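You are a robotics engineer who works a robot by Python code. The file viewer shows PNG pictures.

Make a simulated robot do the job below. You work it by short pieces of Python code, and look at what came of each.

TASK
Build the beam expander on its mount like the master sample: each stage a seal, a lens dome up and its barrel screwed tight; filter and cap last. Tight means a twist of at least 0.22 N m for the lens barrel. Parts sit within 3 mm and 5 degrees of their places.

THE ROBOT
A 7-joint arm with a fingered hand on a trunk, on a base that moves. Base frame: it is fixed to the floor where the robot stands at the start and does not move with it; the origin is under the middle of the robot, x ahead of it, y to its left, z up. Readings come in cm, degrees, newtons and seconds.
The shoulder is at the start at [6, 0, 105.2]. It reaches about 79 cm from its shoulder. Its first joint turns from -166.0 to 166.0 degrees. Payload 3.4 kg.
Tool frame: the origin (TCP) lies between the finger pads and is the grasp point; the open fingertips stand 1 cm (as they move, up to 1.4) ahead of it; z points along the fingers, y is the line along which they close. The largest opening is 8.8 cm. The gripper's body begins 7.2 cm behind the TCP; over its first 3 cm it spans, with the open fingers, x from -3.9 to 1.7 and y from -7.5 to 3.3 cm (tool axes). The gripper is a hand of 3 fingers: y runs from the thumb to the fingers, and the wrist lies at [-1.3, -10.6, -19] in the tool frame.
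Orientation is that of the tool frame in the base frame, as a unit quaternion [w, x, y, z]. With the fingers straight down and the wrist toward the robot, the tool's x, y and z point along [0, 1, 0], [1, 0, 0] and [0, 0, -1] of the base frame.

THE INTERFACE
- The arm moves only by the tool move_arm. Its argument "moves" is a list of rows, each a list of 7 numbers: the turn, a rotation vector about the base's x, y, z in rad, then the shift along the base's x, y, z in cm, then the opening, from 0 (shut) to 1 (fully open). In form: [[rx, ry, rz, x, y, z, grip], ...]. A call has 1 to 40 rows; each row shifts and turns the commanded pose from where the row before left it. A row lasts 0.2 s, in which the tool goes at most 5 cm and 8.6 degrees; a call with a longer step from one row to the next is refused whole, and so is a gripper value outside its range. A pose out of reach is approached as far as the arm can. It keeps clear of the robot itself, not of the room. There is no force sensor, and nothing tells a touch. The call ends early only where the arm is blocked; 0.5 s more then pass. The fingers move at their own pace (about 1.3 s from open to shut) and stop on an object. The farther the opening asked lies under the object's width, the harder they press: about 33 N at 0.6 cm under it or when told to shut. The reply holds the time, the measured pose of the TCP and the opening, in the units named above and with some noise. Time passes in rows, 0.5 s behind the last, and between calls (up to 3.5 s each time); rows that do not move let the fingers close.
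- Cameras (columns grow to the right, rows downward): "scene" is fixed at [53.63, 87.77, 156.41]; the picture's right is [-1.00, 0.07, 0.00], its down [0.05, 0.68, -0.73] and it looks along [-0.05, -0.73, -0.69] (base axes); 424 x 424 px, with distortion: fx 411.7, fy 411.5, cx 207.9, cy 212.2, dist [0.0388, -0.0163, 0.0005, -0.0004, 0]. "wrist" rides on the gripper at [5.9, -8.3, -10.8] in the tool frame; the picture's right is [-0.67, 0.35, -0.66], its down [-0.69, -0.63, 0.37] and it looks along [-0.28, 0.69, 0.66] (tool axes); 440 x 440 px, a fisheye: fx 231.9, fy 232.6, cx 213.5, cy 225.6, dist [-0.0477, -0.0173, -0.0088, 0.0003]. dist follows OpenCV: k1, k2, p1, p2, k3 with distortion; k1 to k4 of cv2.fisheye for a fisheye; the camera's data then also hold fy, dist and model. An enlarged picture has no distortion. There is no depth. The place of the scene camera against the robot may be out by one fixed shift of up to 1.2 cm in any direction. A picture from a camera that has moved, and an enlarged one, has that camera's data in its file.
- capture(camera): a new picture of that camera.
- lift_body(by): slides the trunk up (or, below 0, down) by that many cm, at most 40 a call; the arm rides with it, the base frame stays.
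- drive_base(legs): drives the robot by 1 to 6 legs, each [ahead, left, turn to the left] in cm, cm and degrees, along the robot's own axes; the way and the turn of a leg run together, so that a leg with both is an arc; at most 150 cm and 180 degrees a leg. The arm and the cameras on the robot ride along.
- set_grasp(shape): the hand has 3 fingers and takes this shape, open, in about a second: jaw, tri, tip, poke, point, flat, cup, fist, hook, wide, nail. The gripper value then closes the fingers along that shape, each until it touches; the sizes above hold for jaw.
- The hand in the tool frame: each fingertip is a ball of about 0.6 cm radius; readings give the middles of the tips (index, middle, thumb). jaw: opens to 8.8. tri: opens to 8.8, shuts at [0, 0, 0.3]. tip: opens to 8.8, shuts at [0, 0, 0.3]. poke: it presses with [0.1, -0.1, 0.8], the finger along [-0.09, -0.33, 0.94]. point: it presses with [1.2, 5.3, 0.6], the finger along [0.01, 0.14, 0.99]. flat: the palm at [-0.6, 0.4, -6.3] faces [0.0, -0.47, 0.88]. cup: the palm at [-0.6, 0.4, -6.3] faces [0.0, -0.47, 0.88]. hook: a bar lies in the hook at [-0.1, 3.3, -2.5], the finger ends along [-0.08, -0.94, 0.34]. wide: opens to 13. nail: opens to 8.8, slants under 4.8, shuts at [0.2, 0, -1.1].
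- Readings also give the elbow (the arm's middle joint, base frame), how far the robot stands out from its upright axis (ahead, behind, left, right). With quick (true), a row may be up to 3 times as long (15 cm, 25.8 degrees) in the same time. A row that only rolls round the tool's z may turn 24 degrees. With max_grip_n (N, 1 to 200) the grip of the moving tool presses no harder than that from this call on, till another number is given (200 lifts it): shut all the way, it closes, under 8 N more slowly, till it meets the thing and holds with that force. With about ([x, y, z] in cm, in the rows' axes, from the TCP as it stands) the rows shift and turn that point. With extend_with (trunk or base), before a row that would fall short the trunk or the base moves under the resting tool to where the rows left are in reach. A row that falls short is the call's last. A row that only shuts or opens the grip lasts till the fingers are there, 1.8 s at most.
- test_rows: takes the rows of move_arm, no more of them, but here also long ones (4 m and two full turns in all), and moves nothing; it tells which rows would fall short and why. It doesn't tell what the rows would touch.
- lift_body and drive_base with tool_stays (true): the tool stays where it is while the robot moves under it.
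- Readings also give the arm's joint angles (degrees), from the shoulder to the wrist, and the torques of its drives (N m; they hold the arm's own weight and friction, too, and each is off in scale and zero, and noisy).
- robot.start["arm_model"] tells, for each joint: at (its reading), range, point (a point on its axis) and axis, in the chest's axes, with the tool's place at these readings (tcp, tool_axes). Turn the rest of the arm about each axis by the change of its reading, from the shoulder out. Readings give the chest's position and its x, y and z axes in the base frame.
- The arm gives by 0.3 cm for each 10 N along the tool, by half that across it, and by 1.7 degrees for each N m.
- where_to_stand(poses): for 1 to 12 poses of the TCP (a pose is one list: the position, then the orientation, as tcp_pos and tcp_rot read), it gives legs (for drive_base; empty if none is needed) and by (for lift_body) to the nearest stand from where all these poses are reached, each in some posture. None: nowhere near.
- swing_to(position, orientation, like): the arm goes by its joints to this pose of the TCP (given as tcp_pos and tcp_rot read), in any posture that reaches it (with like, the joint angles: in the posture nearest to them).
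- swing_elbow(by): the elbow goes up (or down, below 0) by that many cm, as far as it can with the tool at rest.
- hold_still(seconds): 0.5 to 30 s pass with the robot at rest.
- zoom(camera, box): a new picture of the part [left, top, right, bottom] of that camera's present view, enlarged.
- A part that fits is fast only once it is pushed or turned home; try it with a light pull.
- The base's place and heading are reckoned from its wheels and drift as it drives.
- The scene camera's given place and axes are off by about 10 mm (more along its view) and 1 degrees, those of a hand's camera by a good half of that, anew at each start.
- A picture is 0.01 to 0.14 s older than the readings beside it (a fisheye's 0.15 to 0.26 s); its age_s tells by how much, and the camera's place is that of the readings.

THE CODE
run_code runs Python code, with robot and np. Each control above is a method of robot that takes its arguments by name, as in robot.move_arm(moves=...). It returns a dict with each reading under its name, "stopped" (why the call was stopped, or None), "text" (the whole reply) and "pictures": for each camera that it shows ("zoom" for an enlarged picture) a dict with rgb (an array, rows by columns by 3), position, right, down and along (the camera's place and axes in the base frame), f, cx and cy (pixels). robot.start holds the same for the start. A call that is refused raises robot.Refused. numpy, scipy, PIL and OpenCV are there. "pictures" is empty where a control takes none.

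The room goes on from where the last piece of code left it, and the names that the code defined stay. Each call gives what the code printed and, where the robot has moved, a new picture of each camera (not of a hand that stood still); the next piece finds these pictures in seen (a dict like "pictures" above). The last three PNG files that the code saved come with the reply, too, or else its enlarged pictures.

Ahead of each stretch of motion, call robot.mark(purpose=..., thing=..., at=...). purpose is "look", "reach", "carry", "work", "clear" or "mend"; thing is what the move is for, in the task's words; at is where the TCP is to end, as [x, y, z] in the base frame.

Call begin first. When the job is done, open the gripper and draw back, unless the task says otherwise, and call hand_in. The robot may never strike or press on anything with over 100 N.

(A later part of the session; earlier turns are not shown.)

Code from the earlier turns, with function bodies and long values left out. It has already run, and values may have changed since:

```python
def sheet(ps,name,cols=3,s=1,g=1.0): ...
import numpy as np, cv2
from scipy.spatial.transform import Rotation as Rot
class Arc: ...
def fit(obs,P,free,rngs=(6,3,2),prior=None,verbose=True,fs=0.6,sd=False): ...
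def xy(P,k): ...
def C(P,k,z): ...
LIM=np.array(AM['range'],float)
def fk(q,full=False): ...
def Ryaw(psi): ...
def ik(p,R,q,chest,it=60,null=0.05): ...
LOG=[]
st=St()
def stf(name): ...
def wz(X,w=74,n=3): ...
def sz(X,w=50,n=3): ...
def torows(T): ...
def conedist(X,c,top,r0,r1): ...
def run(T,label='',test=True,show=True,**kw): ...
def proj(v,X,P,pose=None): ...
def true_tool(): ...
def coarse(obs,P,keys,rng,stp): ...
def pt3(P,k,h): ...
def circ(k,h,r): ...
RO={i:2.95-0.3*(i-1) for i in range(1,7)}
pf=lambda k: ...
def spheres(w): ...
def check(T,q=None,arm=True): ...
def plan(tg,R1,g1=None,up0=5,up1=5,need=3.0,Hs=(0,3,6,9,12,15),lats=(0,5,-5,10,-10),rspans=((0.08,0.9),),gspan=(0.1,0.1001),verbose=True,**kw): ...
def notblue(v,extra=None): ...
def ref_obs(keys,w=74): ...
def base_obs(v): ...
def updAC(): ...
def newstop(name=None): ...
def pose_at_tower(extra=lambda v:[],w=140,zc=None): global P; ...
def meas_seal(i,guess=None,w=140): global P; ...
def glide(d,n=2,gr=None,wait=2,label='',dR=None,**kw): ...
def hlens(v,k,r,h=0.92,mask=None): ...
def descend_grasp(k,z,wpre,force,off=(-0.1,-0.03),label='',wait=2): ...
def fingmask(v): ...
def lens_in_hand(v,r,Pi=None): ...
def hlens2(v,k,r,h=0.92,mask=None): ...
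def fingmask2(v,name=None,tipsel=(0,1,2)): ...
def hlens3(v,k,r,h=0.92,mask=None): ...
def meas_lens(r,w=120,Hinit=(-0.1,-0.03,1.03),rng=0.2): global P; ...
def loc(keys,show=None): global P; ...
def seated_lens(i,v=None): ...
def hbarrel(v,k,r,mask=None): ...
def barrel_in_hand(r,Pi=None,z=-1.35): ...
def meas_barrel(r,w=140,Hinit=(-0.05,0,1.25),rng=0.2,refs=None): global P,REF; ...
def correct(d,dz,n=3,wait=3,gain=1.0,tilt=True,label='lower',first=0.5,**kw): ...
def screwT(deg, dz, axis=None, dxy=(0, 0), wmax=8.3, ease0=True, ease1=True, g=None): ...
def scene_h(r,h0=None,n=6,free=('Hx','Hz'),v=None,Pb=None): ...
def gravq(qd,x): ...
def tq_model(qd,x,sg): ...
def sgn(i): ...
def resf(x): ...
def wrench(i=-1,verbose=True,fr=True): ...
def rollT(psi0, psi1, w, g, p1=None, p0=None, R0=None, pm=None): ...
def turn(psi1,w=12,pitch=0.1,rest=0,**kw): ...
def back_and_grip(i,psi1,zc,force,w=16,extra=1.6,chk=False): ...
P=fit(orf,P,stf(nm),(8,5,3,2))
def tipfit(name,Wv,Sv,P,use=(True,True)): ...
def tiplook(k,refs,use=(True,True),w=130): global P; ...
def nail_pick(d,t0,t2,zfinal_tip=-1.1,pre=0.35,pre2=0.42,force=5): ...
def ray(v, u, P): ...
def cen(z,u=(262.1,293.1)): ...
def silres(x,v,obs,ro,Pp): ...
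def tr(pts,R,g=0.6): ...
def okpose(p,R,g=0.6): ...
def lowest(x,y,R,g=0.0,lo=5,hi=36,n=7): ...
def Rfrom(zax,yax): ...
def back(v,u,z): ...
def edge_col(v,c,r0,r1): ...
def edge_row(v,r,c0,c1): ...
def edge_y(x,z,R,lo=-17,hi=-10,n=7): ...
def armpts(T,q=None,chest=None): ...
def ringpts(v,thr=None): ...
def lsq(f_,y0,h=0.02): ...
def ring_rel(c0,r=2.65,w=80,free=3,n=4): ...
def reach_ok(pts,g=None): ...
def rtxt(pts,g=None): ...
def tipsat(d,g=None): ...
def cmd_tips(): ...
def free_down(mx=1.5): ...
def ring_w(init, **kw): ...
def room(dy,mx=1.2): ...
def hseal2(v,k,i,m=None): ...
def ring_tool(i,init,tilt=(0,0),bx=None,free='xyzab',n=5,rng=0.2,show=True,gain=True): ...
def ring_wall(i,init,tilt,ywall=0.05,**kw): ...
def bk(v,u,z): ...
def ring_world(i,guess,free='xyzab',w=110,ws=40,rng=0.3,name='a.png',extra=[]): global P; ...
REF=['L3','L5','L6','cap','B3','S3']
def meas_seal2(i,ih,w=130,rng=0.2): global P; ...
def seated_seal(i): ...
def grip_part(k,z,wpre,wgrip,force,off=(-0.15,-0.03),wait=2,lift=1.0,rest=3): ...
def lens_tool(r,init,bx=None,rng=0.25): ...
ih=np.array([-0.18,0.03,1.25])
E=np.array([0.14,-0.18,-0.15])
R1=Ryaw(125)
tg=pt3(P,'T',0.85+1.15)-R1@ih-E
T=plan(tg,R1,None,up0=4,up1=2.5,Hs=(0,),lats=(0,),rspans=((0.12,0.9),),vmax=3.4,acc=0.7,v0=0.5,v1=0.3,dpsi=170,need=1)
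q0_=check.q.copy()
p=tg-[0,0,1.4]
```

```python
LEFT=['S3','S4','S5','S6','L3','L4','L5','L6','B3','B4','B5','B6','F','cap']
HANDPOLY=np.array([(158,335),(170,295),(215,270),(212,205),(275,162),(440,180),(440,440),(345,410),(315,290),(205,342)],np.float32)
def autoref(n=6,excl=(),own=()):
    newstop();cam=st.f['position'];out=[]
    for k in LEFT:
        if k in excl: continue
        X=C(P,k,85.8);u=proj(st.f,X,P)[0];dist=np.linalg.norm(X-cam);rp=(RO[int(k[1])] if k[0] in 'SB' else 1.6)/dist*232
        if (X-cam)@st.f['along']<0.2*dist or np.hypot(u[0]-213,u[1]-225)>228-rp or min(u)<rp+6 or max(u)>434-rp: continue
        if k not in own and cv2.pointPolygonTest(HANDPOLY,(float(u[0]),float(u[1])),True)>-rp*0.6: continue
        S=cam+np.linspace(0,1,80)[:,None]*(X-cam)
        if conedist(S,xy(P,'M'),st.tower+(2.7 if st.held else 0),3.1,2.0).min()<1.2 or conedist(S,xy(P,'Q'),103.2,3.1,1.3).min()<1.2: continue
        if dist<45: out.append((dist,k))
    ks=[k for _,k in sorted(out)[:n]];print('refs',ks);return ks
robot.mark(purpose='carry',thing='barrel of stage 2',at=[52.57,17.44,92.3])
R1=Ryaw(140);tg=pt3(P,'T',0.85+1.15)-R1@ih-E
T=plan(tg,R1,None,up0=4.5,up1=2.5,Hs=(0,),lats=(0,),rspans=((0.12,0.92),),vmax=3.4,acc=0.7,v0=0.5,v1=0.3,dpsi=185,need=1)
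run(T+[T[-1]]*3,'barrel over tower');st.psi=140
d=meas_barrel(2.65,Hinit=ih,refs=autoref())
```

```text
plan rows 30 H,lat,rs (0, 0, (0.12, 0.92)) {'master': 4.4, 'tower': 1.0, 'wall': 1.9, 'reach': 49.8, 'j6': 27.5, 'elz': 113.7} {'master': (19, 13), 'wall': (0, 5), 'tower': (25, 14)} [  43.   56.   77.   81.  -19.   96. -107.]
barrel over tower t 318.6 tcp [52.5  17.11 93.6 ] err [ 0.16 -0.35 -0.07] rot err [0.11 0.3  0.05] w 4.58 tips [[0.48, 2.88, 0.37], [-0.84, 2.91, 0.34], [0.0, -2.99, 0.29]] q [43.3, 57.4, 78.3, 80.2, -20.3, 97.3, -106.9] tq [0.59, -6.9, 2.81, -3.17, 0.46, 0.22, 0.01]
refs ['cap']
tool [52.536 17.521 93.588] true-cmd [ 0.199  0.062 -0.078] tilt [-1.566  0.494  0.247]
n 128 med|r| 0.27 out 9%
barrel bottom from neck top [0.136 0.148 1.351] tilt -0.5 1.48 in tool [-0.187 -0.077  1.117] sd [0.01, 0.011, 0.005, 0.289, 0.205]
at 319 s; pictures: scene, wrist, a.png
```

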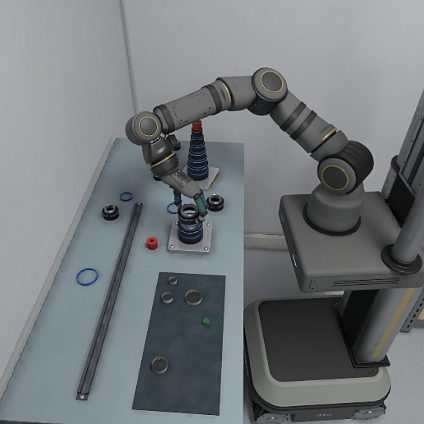

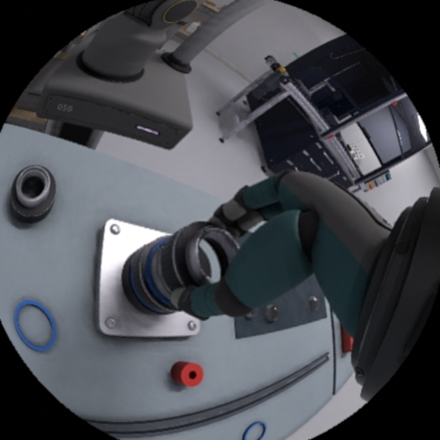

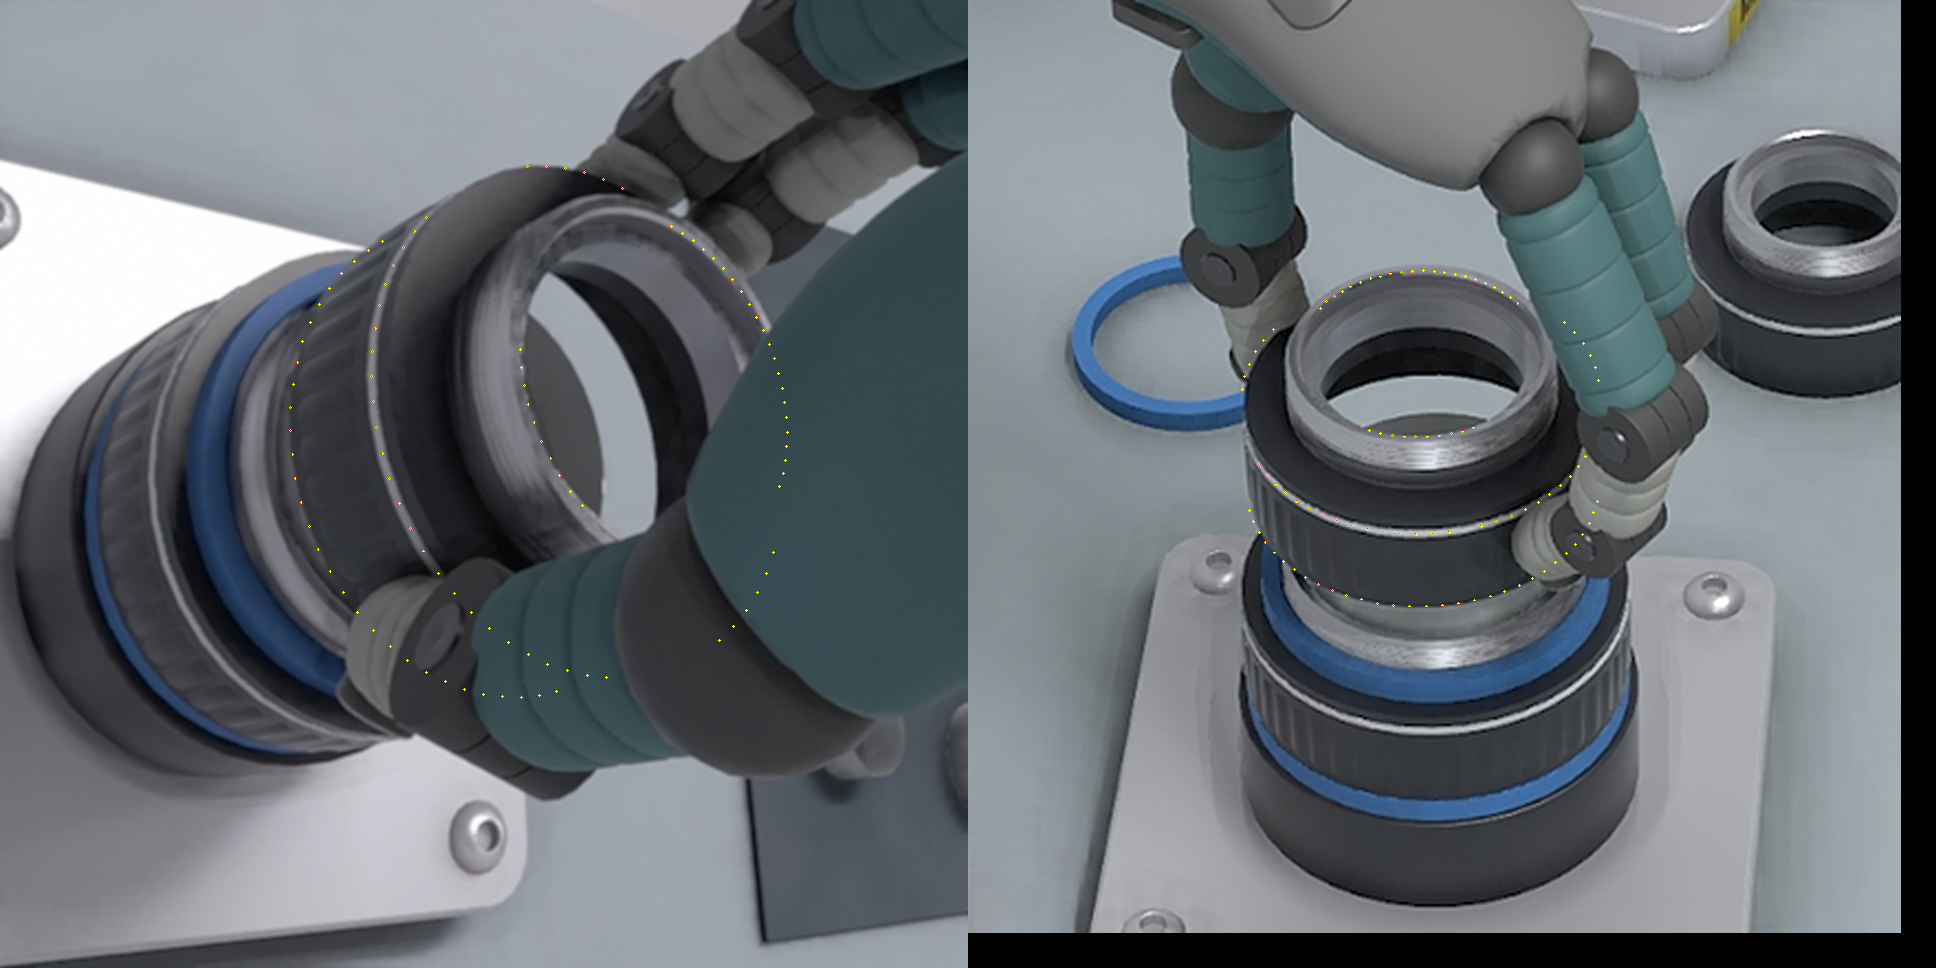

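```python
st.stage=2
def pose_at_tower(extra=lambda v:[],w=140,zc=None):
    global P
    n=newstop(); c=pt3(P,'T',0.8) if zc is None else C(P,'T',zc)
    Wv=wz(c,w);Sv=sz(c,60 if st.stage<3 else 44)
    Vr,orf=ref_obs(REF)
    Wb=wz(C(P,'M',87),110,2)
    ot=base_obs(Wb)+extra(Wv)+[Arc(Wv,circ('T',-0.3,RO[st.stage-1]),-60,50,'ridge')]
    P=coarse(orf+ot,P,stf(n)[:3],0.2,0.1)
    P=fit(orf+ot,P,stf(n),(8,5,3,2),verbose=True)
    pT,RT=true_tool();print('tool',pT,'true-cmd',pT-st.cp,'tilt',np.degrees(Rot.from_matrix(RT@st.cR.T).as_rotvec()))
    return Wv,Sv,ot
d=meas_barrel(2.65,Hinit=[-0.18,0,1.2],refs=['cap','S4','B3'])
```

```text
n 287 med|r| 0.29 out 1%
tool [52.527 17.354 93.504] true-cmd [ 0.189 -0.106 -0.162] tilt [0.009 0.437 0.06 ]
n 128 med|r| 0.25 out 9%
barrel bottom from neck top [0.085 0.042 1.189] tilt 0.15 0.52 in tool [-0.184 -0.025  1.198] sd [0.01, 0.01, 0.005, 0.291, 0.195]
at 319 s; pictures: a.png
```

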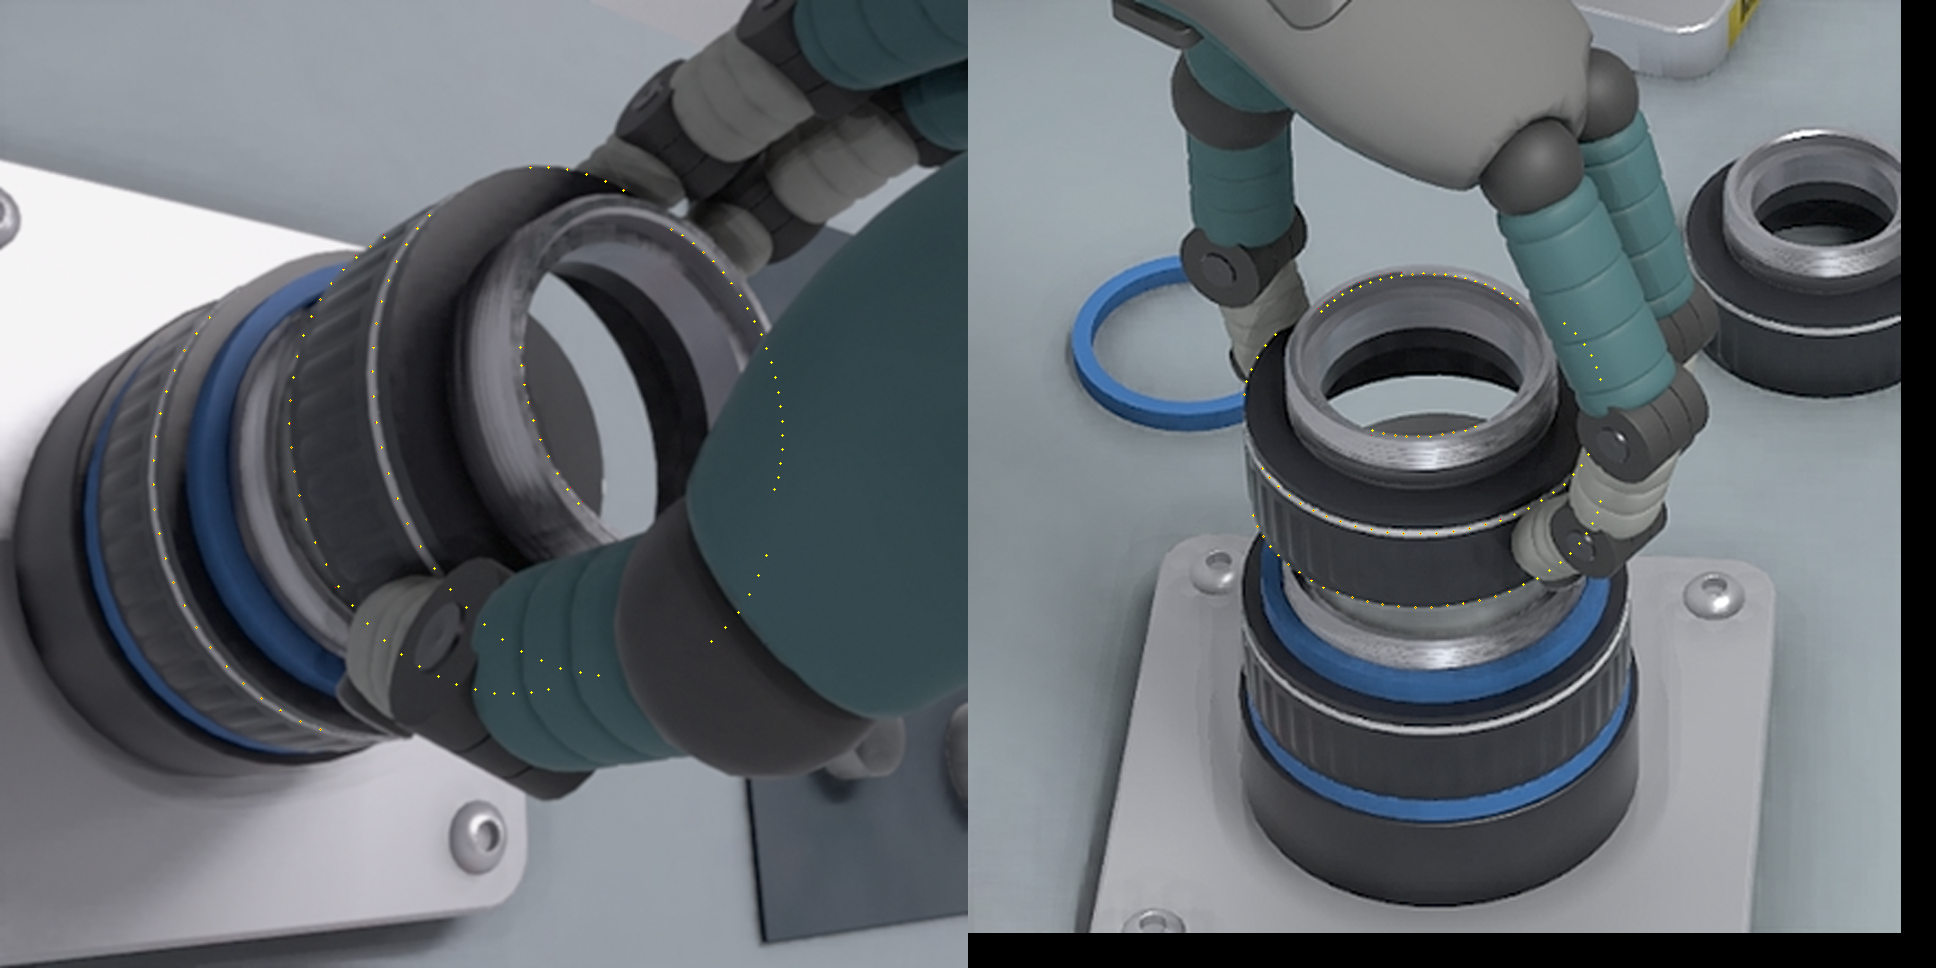

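```python
correct(d*np.array([0.8,0.8,1]),0.1-d[2],n=4,wait=3,gain=0.6)
d=meas_barrel(2.65,Hinit=st.inhand,rng=0.1)
```

```text
lower t 320.1 tcp [52.34 17.21 92.44] err [ 0.07 -0.21 -0.14] rot err [ 0.3  -0.13 -0.05] w 4.55 tips [[0.65, 2.88, 0.28], [-0.98, 2.9, 0.3], [0.0, -2.99, 0.29]] q [44.2, 57.9, 78.1, 82.2, -20.9, 95.1, -107.6] tq [0.41, -6.61, 2.89, -2.96, 0.46, 0.23, 0.0]
n 289 med|r| 0.33 out 1%
tool [52.413 17.392 92.437] true-cmd [ 0.146 -0.028 -0.138] tilt [ 0.074 -0.009  0.013]
n 122 med|r| 0.23 out 10%
barrel bottom from neck top [0.    0.08  0.117] tilt -1.19 -0.3 in tool [-0.189 -0.043  1.205] sd [0.009, 0.01, 0.005, 0.276, 0.193]
at 320 s; pictures: scene, wrist, a.png
```

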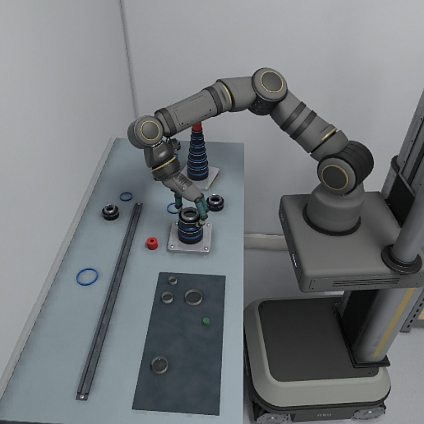

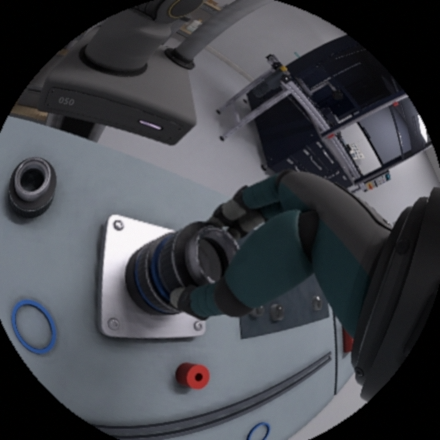

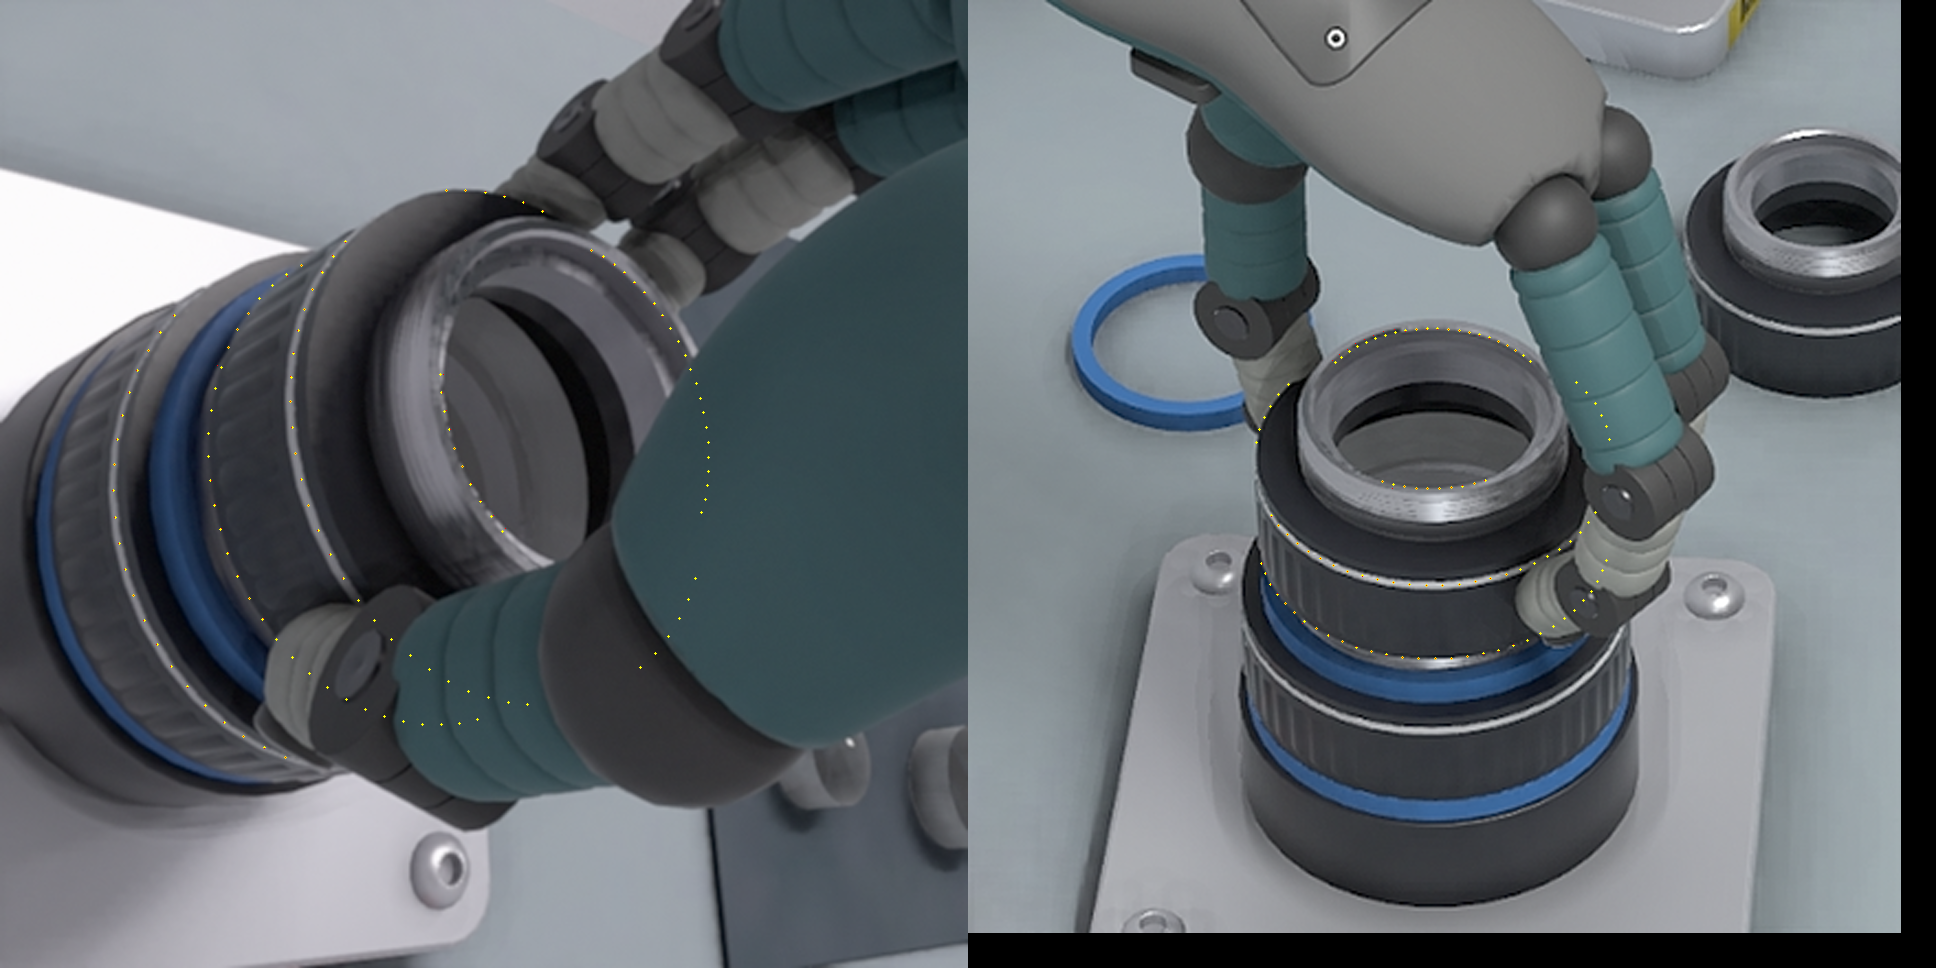

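```python
correct(d*np.array([0.9,0.9,1]),-0.31,n=3,wait=3,gain=0.4,first=0.34);wrench()
d=meas_barrel(2.65,Hinit=st.inhand,rng=0.1)
```

```text
lower t 321.4 tcp [52.45 17.14 92.21] err [ 0.17 -0.21 -0.06] rot err [-0.08 -0.08 -0.1 ] w 4.55 tips [[0.65, 2.88, 0.28], [-0.98, 2.9, 0.3], [0.0, -2.99, 0.29]] q [43.7, 58.2, 77.5, 81.8, -21.0, 95.5, -107.4] tq [0.29, -6.64, 2.47, -2.03, 0.33, 0.32, 0.0]
120 lower excess [-0.03 -0.72 -0.18  0.61 -0.09  0.09  0.01] F [-0.7 -0.  -0.4] M [-0.08  -0.064  0.032] sd [0.49 0.37 0.45 0.06 0.08 0.05]
n 284 med|r| 0.31 out 1%
tool [52.421 17.314 92.188] true-cmd [ 0.143 -0.036 -0.079] tilt [-0.204  0.119 -0.034]
n 126 med|r| 0.16 out 9%
barrel bottom from neck top [ 0.019 -0.011 -0.106] tilt -0.13 0.2 in tool [-0.201 -0.065  1.177] sd [0.01, 0.01, 0.005, 0.294, 0.189]
at 321 s; pictures: scene, wrist, a.png
```

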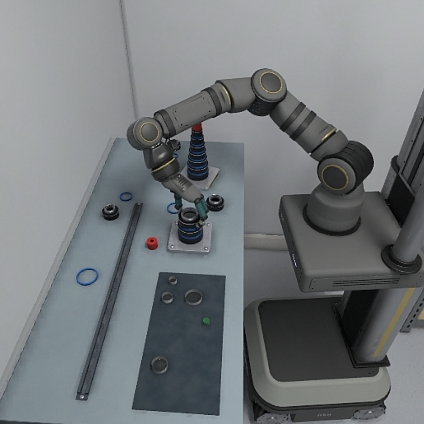

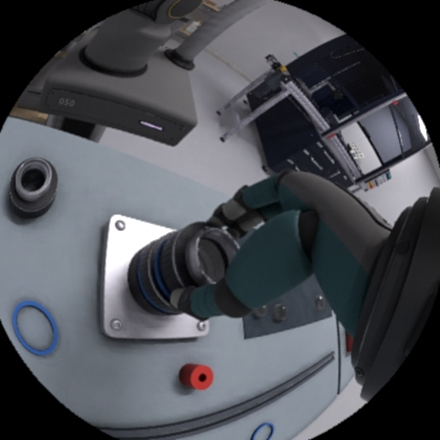

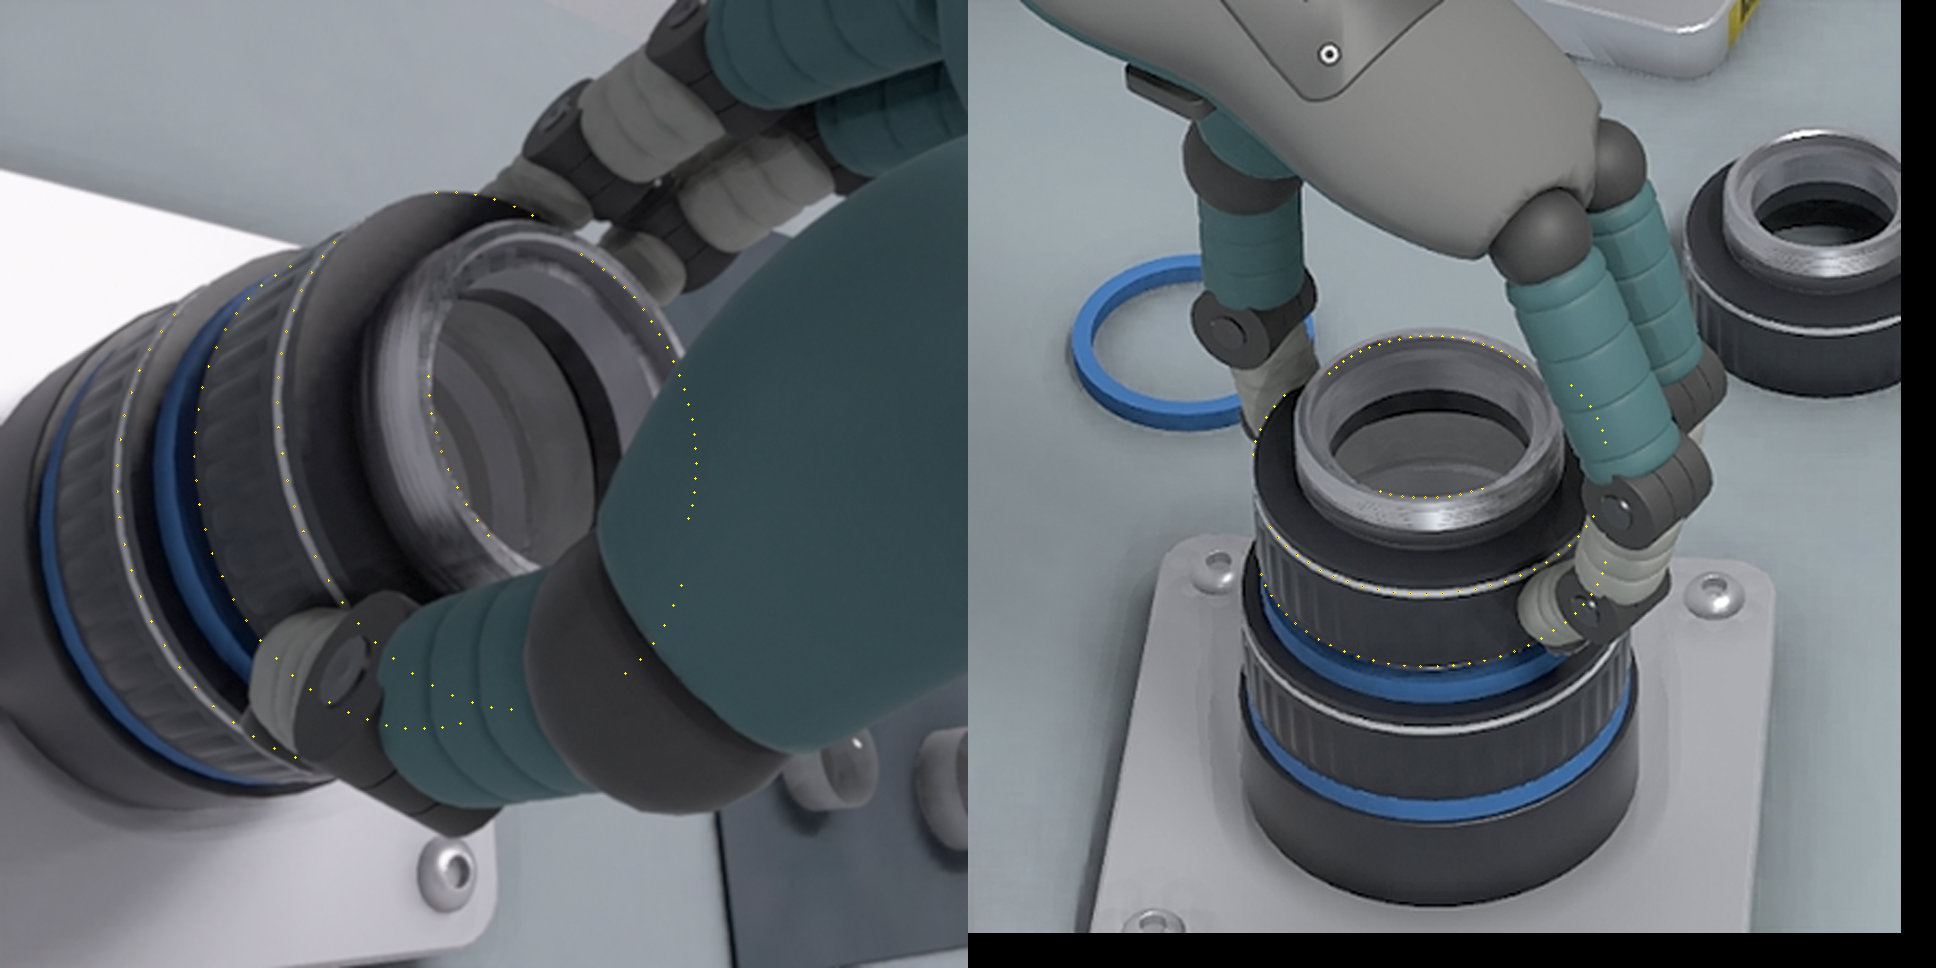

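```python
import inspect
c=st.cp+st.cR@np.r_[st.inhand[:2],0];print('axis cmd',c)
robot.mark(purpose='work',thing='lens barrel 2',at=[float(x) for x in np.r_[c[:2],st.cp[2]-0.09]])
T=screwT(-310,-0.086);print(len(T),check(T))
r=run(T,'turn 1');st.psi=-170;wrench()
im=scene_h(RO[2],-0.15);sheet([im],'a.png',1)
```

```text
axis cmd [52.456 17.462 92.266]
40 ({'master': 8.0, 'tower': 8.4, 'wall': 15.0, 'reach': 50.1, 'j6': 19.0, 'elz': 112.9}, {'master': (0, 19), 'wall': (39, 12), 'tower': (39, 10)}, array([142., -43., 139.,  73.,  20., 110., 167.]))
turn 1 t 330.0 tcp [52.66 16.99 92.09] err [ 0.23 -0.26 -0.09] rot err [-0.18 -0.1   0.14] w 4.55 tips [[0.53, 2.93, 0.27], [-0.98, 2.9, 0.3], [0.02, -3.04, 0.2]] q [133.7, -50.8, 121.2, 72.7, 29.1, 113.7, 158.3] tq [0.53, 7.56, -3.51, -3.31, -0.41, 0.54, -0.02]
121 turn 1 excess [ 0.03  0.27 -0.23  0.1  -0.09  0.03 -0.01] F [-0.1 -0.4  0.5] M [ 0.026 -0.012  0.016] sd [0.51 0.34 0.45 0.06 0.08 0.05]
scene: barrel bottom from neck top [ 0.002  0.    -0.208] tilt 0 0 sd 0.005
at 330 s; pictures: scene, wrist, a.png
```

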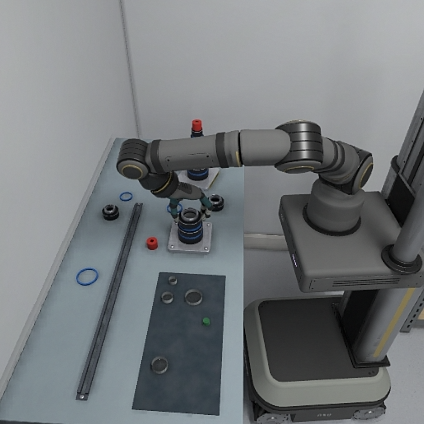

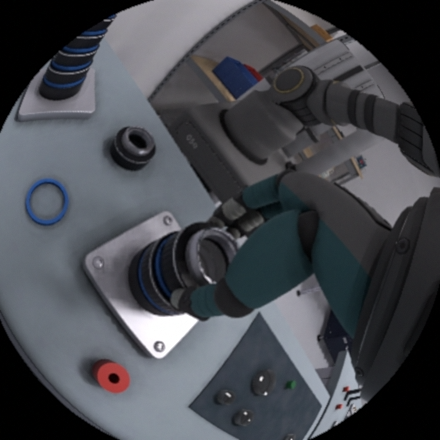

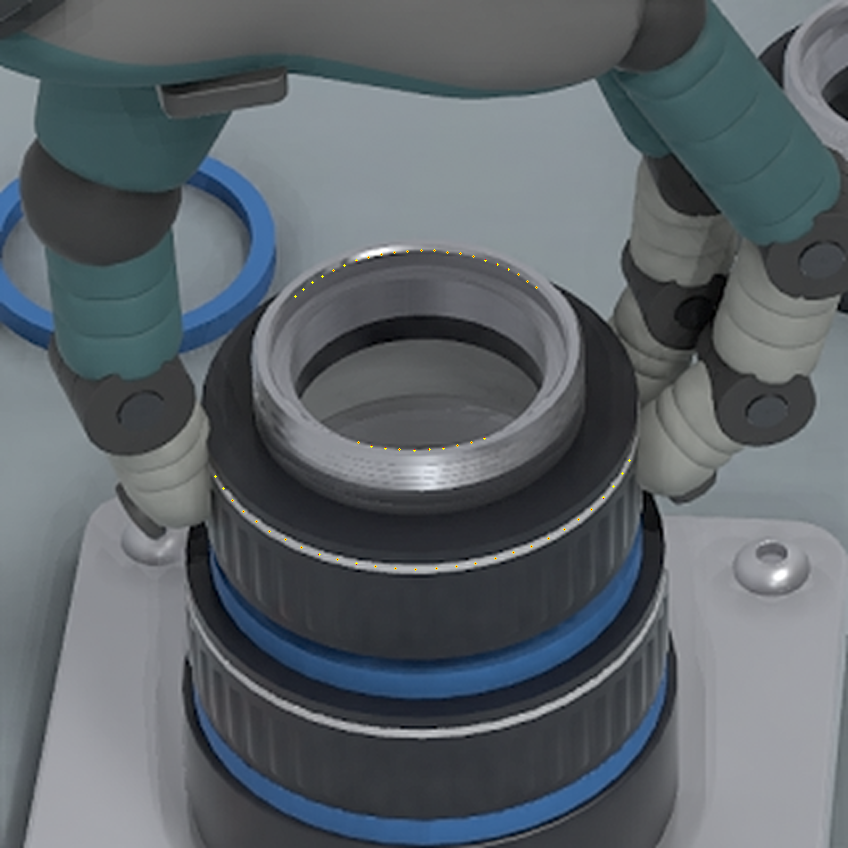

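```python
AXC=np.array([52.44,17.52])
def zc_for(h): return P['Tz']+0.85+h+1.2+0.15
robot.mark(purpose='work',thing='lens barrel 2',at=[float(AXC[0]),float(AXC[1]),float(zc_for(-0.29))])
back_and_grip(2,140,zc_for(-0.208),10,chk=True)
turn(-170,test=False)
im=scene_h(RO[2],-0.29);sheet([im],'a.png',1)
```

```text
Traceback (most recent call last):
  File "code175", line 5, in <module>
    back_and_grip(2,140,zc_for(-0.208),10,chk=True)
    ~~~~~~~~~~~~~^^^^^^^^^^^^^^^^^^^^^^^^^^^^^^^^^^
  File "code91", line 7, in back_and_grip
    assert c[0]['master']>2.0,c
           ^^^^^^^^^^^^^^^^^^
AssertionError: ({'master': 1.1, 'tower': 8.4, 'wall': 15.0, 'reach': 50.1, 'j6': 36.8, 'elz': 103.7}, {'master': (22, 19), 'wall': (0, 12), 'tower': (0, 10)}, array([ 43.,  82., 102.,  82., -46., 106., -90.]))
at 330 s; pictures: none, as the robot has not moved
```

```python
for j,(l,r) in enumerate(LOG):
    if l in('back','turn','turn 1') or 'turn' in l or 'back' in l: print(j,l,r['time'],r['tcp_pos'],r['joint angles'],r.get('elbow'),r['chest position'])
print(st.r.keys())
print(len(spheres(5.)))
```

```text
55 back 102.1 [52.45, 17.29, 89.98] [-123.1, -69.3, -90.9, 95.7, -33.3, 78.5, -79.5] [31.18, -8.56, 109.22] [9.15, 10.01, 100.12]
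56 turn 107.7 [52.51, 17.25, 89.94] [-36.8, 43.3, -36.2, 75.9, 15.8, 104.6, 164.4] [32.21, 20.33, 117.12] [9.2, 10.07, 100.06]
57 back 115.2 [52.48, 17.32, 89.93] [-123.0, -65.6, -93.9, 96.1, -29.4, 76.6, -82.3] [30.88, -8.06, 110.85] [9.15, 10.02, 100.16]
58 turn 120.8 [52.47, 17.26, 89.86] [-35.6, 43.4, -34.4, 75.5, 15.0, 104.7, 165.2] [32.68, 19.93, 117.09] [9.09, 10.09, 100.22]
59 back 128.2 [52.48, 17.42, 89.78] [-123.1, -63.3, -95.8, 96.2, -26.4, 75.3, -84.3] [30.65, -7.67, 111.38] [9.09, 10.14, 100.09]
60 turn 133.7 [52.52, 17.38, 89.75] [-35.5, 42.5, -32.6, 76.3, 12.6, 103.5, 164.0] [32.07, 20.01, 117.2] [9.09, 10.17, 100.14]
61 back 141.0 [52.52, 17.31, 89.63] [-123.6, -61.5, -97.6, 95.9, -24.4, 74.7, -86.1] [30.71, -7.4, 112.16] [9.09, 10.12, 100.13]
62 turn 144.4 [52.5, 17.39, 89.58] [-43.7, -1.2, -23.5, 131.9, -53.0, 30.0, 82.9] [17.93, 10.98, 126.19] [9.08, 10.14, 100.12]
63 turn 148.6 [52.52, 17.31, 89.56] [-34.4, 42.1, -30.8, 76.2, 11.7, 103.2, 164.5] [32.06, 19.56, 117.7] [9.11, 10.19, 100.1]
64 back 156.3 [52.55, 17.33, 89.6] [-113.9, -54.7, -96.6, 107.2, -20.9, 57.3, -70.6] [26.78, -8.18, 114.99] [9.06, 10.1, 100.06]
65 turn 159.4 [52.55, 17.4, 89.68] [-44.1, -4.0, -29.3, 134.4, -44.4, 18.1, 56.7] [17.19, 9.49, 126.33] [9.07, 9.99, 100.17]
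121 turn 1 330.0 [52.66, 16.99, 92.09] [133.7, -50.8, 121.2, 72.7, 29.1, 113.7, 158.3] [31.95, 23.04, 114.48] [9.09, 10.12, 99.5]
dict_keys(['stopped', 'text', 'time', 'tcp_pos', 'tcp_rot', 'gripper_width', 'shape', 'fingertips', 'joint angles', 'joint torques', 'elbow', "joints allow a turn about the tool's z of", 'trunk travel left (down, up)', 'robot x, y, heading', 'stands out', 'chest position', 'chest axes', 'pictures'])
15
at 330 s; pictures: none, as the robot has not moved
```

```python
def clear_q(qd,chest):
    q=np.radians(qd);p,R,ax,pt=fk(q,True);p=p+chest;wr=p+R@np.array([-1.3,-10.6,-19]);f0=pt[4]+chest;el=pt[3]+chest
    X=np.array([wr+(f0-wr)*t for t in (0,.2,.4,.6,.8,1)]+[el]);r=np.array([4.2,4.2,4.2,4.2,4.5,5,6])
    return (conedist(X,xy(P,'Q'),103.2,3.1,1.3)-r).round(1),wr.round(1),f0.round(1),el.round(1)
for j in (55,57,59,61,120): print(j,LOG[j][1]['joint angles'],clear_q(LOG[j][1]['joint angles'],np.array(LOG[j][1]['chest position'])))
# simulate stage-1 back stroke with null=0
for j in (56,58,60,121):
    r=LOG[j][1];q=np.radians(r['joint angles']);ch=np.array(r['chest position'])
    for nl in (0,):
        qq=q.copy()
        for psi in np.linspace(-170,140,22): qq,e,el=ik(np.array(r['tcp_pos']),Ryaw(psi),qq,ch,5,null=nl)
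        print(j,nl,np.degrees(qq).round(0),clear_q(np.degrees(qq),ch))
print(st.r['text'])
```

```text
55 [-123.1, -69.3, -90.9, 95.7, -33.3, 78.5, -79.5] (array([12.6,  9.2,  6.4,  4.6,  4.1,  5. , 12.1]), array([ 57.9,   8. , 108.9]), array([ 41.3,  -5. , 110. ]), array([ 31.4,  -8.7, 109.3]))
57 [-123.0, -65.6, -93.9, 96.1, -29.4, 76.6, -82.3] (array([12.5,  9.2,  6.7,  5.2,  4.9,  6. , 12.9]), array([ 57.8,   8. , 108.8]), array([ 41. ,  -4.7, 111. ]), array([ 31.1,  -8.2, 110.7]))
59 [-123.1, -63.3, -95.8, 96.2, -26.4, 75.3, -84.3] (array([12.4,  9.3,  6.9,  5.6,  5.5,  6.6, 13.4]), array([ 57.7,   8. , 108.7]), array([ 40.8,  -4.3, 111.6]), array([ 30.8,  -7.7, 111.5]))
61 [-123.6, -61.5, -97.6, 95.9, -24.4, 74.7, -86.1] (array([12.5,  9.4,  7. ,  5.9,  5.9,  7. , 13.7]), array([ 57.8,   8. , 108.6]), array([ 40.8,  -4. , 112.1]), array([ 30.8,  -7.4, 112.2]))
120 [43.7, 58.2, 77.5, 81.8, -21.0, 95.5, -107.4] (array([17.7, 14.4, 11.6,  9.5,  8.1,  7.7, 11.6]), array([ 61.5,  11.1, 111.1]), array([ 43.8,  -0.2, 113.4]), array([ 33.8,  -3.3, 112.5]))
56 0 [-135.  -69.  -95.   84.  -33.   96. -101.] (array([17.2, 13.5, 10.1,  7.2,  4.9,  3.9,  8.7]), array([ 61.5,  11.4, 108.9]), array([ 44.8,  -1.5, 109.8]), array([ 34.9,  -5.1, 108.9]))
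58 0 [-135.  -67.  -98.   84.  -30.   94. -103.] (array([17.1, 13.5, 10.3,  7.6,  5.6,  4.8,  9.5]), array([ 61.4,  11.4, 108.9]), array([ 44.5,  -1.2, 110.6]), array([ 34.6,  -4.7, 110. ]))
60 0 [-136.  -64. -101.   84.  -27.   93. -106.] (array([17.2, 13.7, 10.6,  8.1,  6.3,  5.7, 10.2]), array([ 61.5,  11.6, 108.8]), array([ 44.4,  -0.6, 111.4]), array([ 34.5,  -4. , 111.1]))
121 0 [ 44.  82. 102.  81. -46. 107. -90.] (array([17.7, 13.7,  9.9,  6.4,  3.1,  1. ,  6.4]), array([ 61.6,  11.2, 111.1]), array([ 45.7,  -1.9, 106.3]), array([ 36.1,  -5.3, 103.7]))
time: 330.0
tcp_pos: [52.66, 16.99, 92.09]
tcp_rot: [0.004, 0.767, -0.642, 0.0]
gripper_width: 4.55
shape: jaw
fingertips: [[0.53, 2.93, 0.27], [-0.98, 2.9, 0.3], [0.02, -3.04, 0.2]]
joint angles: [133.7, -50.8, 121.2, 72.7, 29.1, 113.7, 158.3]
joint torques: [0.53, 7.56, -3.51, -3.31, -0.41, 0.54, -0.02]
elbow: [31.95, 23.04, 114.48]
joints allow a turn about the tool's z of: [10.0, -360.0]
trunk travel left (down, up): [-46.9, 12.1]
robot x, y, heading: [9.29, 10.09, -0.3]
stands out: [59.1, 27.3, 26.8, 26.8]
chest position: [9.09, 10.12, 99.5]
chest axes: [[1.0, -0.0007, 0.0], [0.0007, 1.0, -0.0009], [0.0, 0.0009, 1.0]]
at 330 s; pictures: none, as the robot has not moved
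```

```python
def elbow_up(q,p,R,ch,dz):
    q=q.copy();z0=fk(q,True)[3][3][2]
    for _ in range(200):
        pp,RR,ax,pt=fk(q,True)
        if (pt[3][2]-z0-dz)*np.sign(dz)>=0: break
        J=np.r_[np.cross(ax,pp-pt).T/30,ax.T];nv=np.linalg.svd(J)[2][-1]
        if (fk(q+nv*0.01,True)[3][3][2]-pt[3][2])*dz<0: nv=-nv
        q,_,_=ik(p,R,q+nv*0.01,ch,2,null=0)
    return q
for dz in (0,2,3,4):
    qq=st.q.copy() if dz==0 else elbow_up(st.q,st.p,st.R,st.chest,dz);print('dz',dz,np.degrees(qq).round(0));o=[]
    for psi in np.linspace(-170,140,32):
        qq,e,el=ik(st.p,Ryaw(psi),qq,st.chest,5,null=0);o.append((psi,clear_q(np.degrees(qq),st.chest)[0].min(),el[2].round(1)))
    print([tuple(float(y) for y in x) for x in o[-9:]])
T=[(st.cp,st.cR,0.78)]+rollT(st.psi,140,16,0.78,np.r_[AXC,92.26]);print(robot.test_rows(moves=torows(T)))
print(LIM)
```

```text
dz 0 [134. -51. 121.  73.  29. 114. 158.]
[(60.0, 8.2, 109.5), (70.0, 6.7, 107.6), (80.0, 5.2, 106.3), (90.0, 4.0, 105.3), (100.0, 2.9, 104.6), (110.0, 2.0, 104.2), (120.0, 1.5, 103.9), (130.0, 1.0, 103.8), (140.0, 1.1, 103.8)]
dz 2 [142. -44. 139.  72.  19. 110. 166.]
[(60.0, 10.1, 116.1), (70.0, 8.7, 114.0), (80.0, 7.5, 112.3), (90.0, 6.6, 110.9), (100.0, 5.7, 109.8), (110.0, 4.9, 109.0), (120.0, 4.3, 108.3), (130.0, 3.7, 107.9), (140.0, 3.4, 107.5)]
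dz 3 [147. -41. 147.  72.  15. 109. 170.]
[(60.0, 10.2, 116.7), (70.0, 8.9, 114.7), (80.0, 7.7, 112.9), (90.0, 6.9, 111.5), (100.0, 6.0, 110.4), (110.0, 5.2, 109.5), (120.0, 4.6, 108.8), (130.0, 4.0, 108.3), (140.0, 3.7, 107.9)]
dz 4 [147. -41. 147.  72.  15. 109. 170.]
[(60.0, 10.2, 116.7), (70.0, 8.9, 114.7), (80.0, 7.7, 112.9), (90.0, 6.9, 111.5), (100.0, 6.0, 110.4), (110.0, 5.2, 109.5), (120.0, 4.6, 108.8), (130.0, 4.0, 108.3), (140.0, 3.7, 107.9)]
{'stopped': None, 'text': 'every row is in reach\nfingertips at the last pose, as now bent (base frame): [[50.0, 18.8, 91.9], [51.0, 19.9, 91.9], [54.8, 15.4, 92.0]]', 'every row is in reach': '', 'fingertips at the last pose, as now bent (base frame)': [[50.0, 18.8, 91.9], [51.0, 19.9, 91.9], [54.8, 15.4, 92.0]], 'pictures': {}}
[[-164.  164.]
 [ -84.  118.]
 [-147.  147.]
 [   2.  147.]
 [-164.  164.]
 [-115.  115.]
 [-172.  172.]]
at 330 s; pictures: scene, wrist
```

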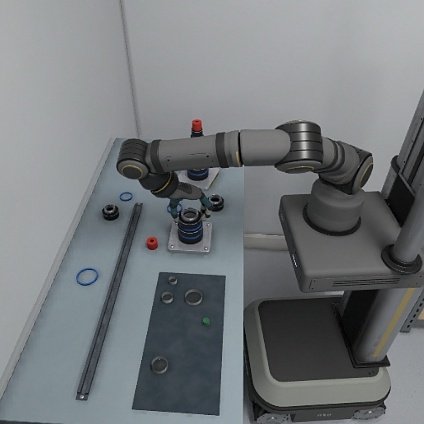

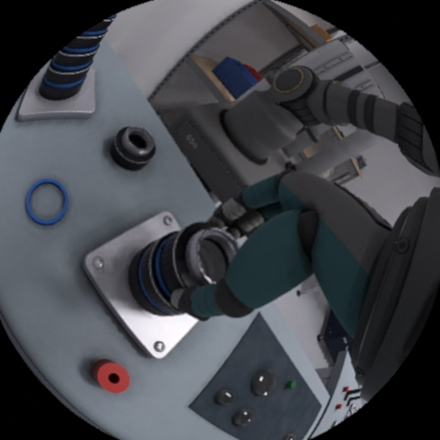

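```python
def sim_clear(psi0,psi1):
    qq=st.q.copy();m=99
    for psi in np.linspace(psi0,psi1,max(3,int(abs(psi1-psi0)/10))):
        qq,e,el=ik(st.p,Ryaw(psi),qq,st.chest,5,null=0);m=min(m,clear_q(np.degrees(qq),st.chest)[0].min())
    return m
robot.mark(purpose='work',thing='lens barrel 2',at=[float(AXC[0]),float(AXC[1]),float(zc_for(-0.29))])
go=(2*RO[2]+1.6)/8.8
T=[(st.cp,st.cR,go)]+rollT(st.psi,90,16,go,np.r_[AXC,zc_for(-0.208)])
r=run(T,'back',max_grip_n=20);st.psi=90
print(r['elbow'],clear_q(r['joint angles'],st.chest)[0],'on to 140:',sim_clear(90,140))
```

```text
back t 335.6 tcp [52.57 17.19 92.13] err [ 0.13 -0.33 -0.13] rot err [ 0.23 -0.23 -0.11] w 6.99 tips [[0.55, 4.02, 0.19], [-0.85, 4.04, 0.31], [-0.04, -4.12, 0.22]] q [65.0, 77.4, 102.0, 104.7, -46.7, 73.1, -50.2] tq [-0.16, -5.34, 3.34, -1.64, 0.39, -0.19, -0.01]
[28.86, -11.34, 106.0] [10.8  7.7  5.3  4.3  4.6  6.2 14.2] on to 140: 1.3
at 336 s; pictures: scene, wrist
```

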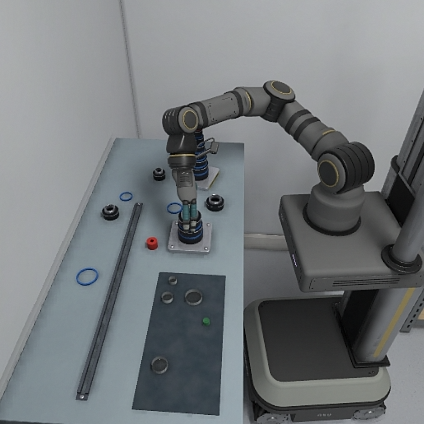

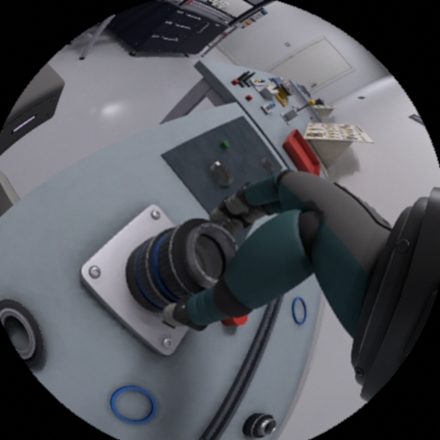

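```python
run([(st.cp,st.cR,0.0)],'grip',test=False,show=False,max_grip_n=10)
turn(-172,test=True)
im=scene_h(RO[2],-0.28);sheet([im],'a.png',1)
```

```text
turn t 342.7 err [ 0.18 -0.19 -0.13] rot [-0.09  0.08 -0.05] w 4.58 tips [[0.5, 3.01, 0.44], [-1.03, 2.97, 0.32], [0.0, -3.01, 0.26]] q [133.7, -50.9, 120.6, 72.7, 30.8, 114.2, 160.1]
124 turn excess [ 1.36  0.02 -1.1  -0.26 -0.56  0.29  0.23] F [-0.3 -2.2  2.4] M [-0.03   0.051 -0.158] sd [0.51 0.34 0.45 0.06 0.08 0.05]
scene: barrel bottom from neck top [ 0.003  0.    -0.279] tilt 0 0 sd 0.005
at 343 s; pictures: scene, wrist, a.png
```

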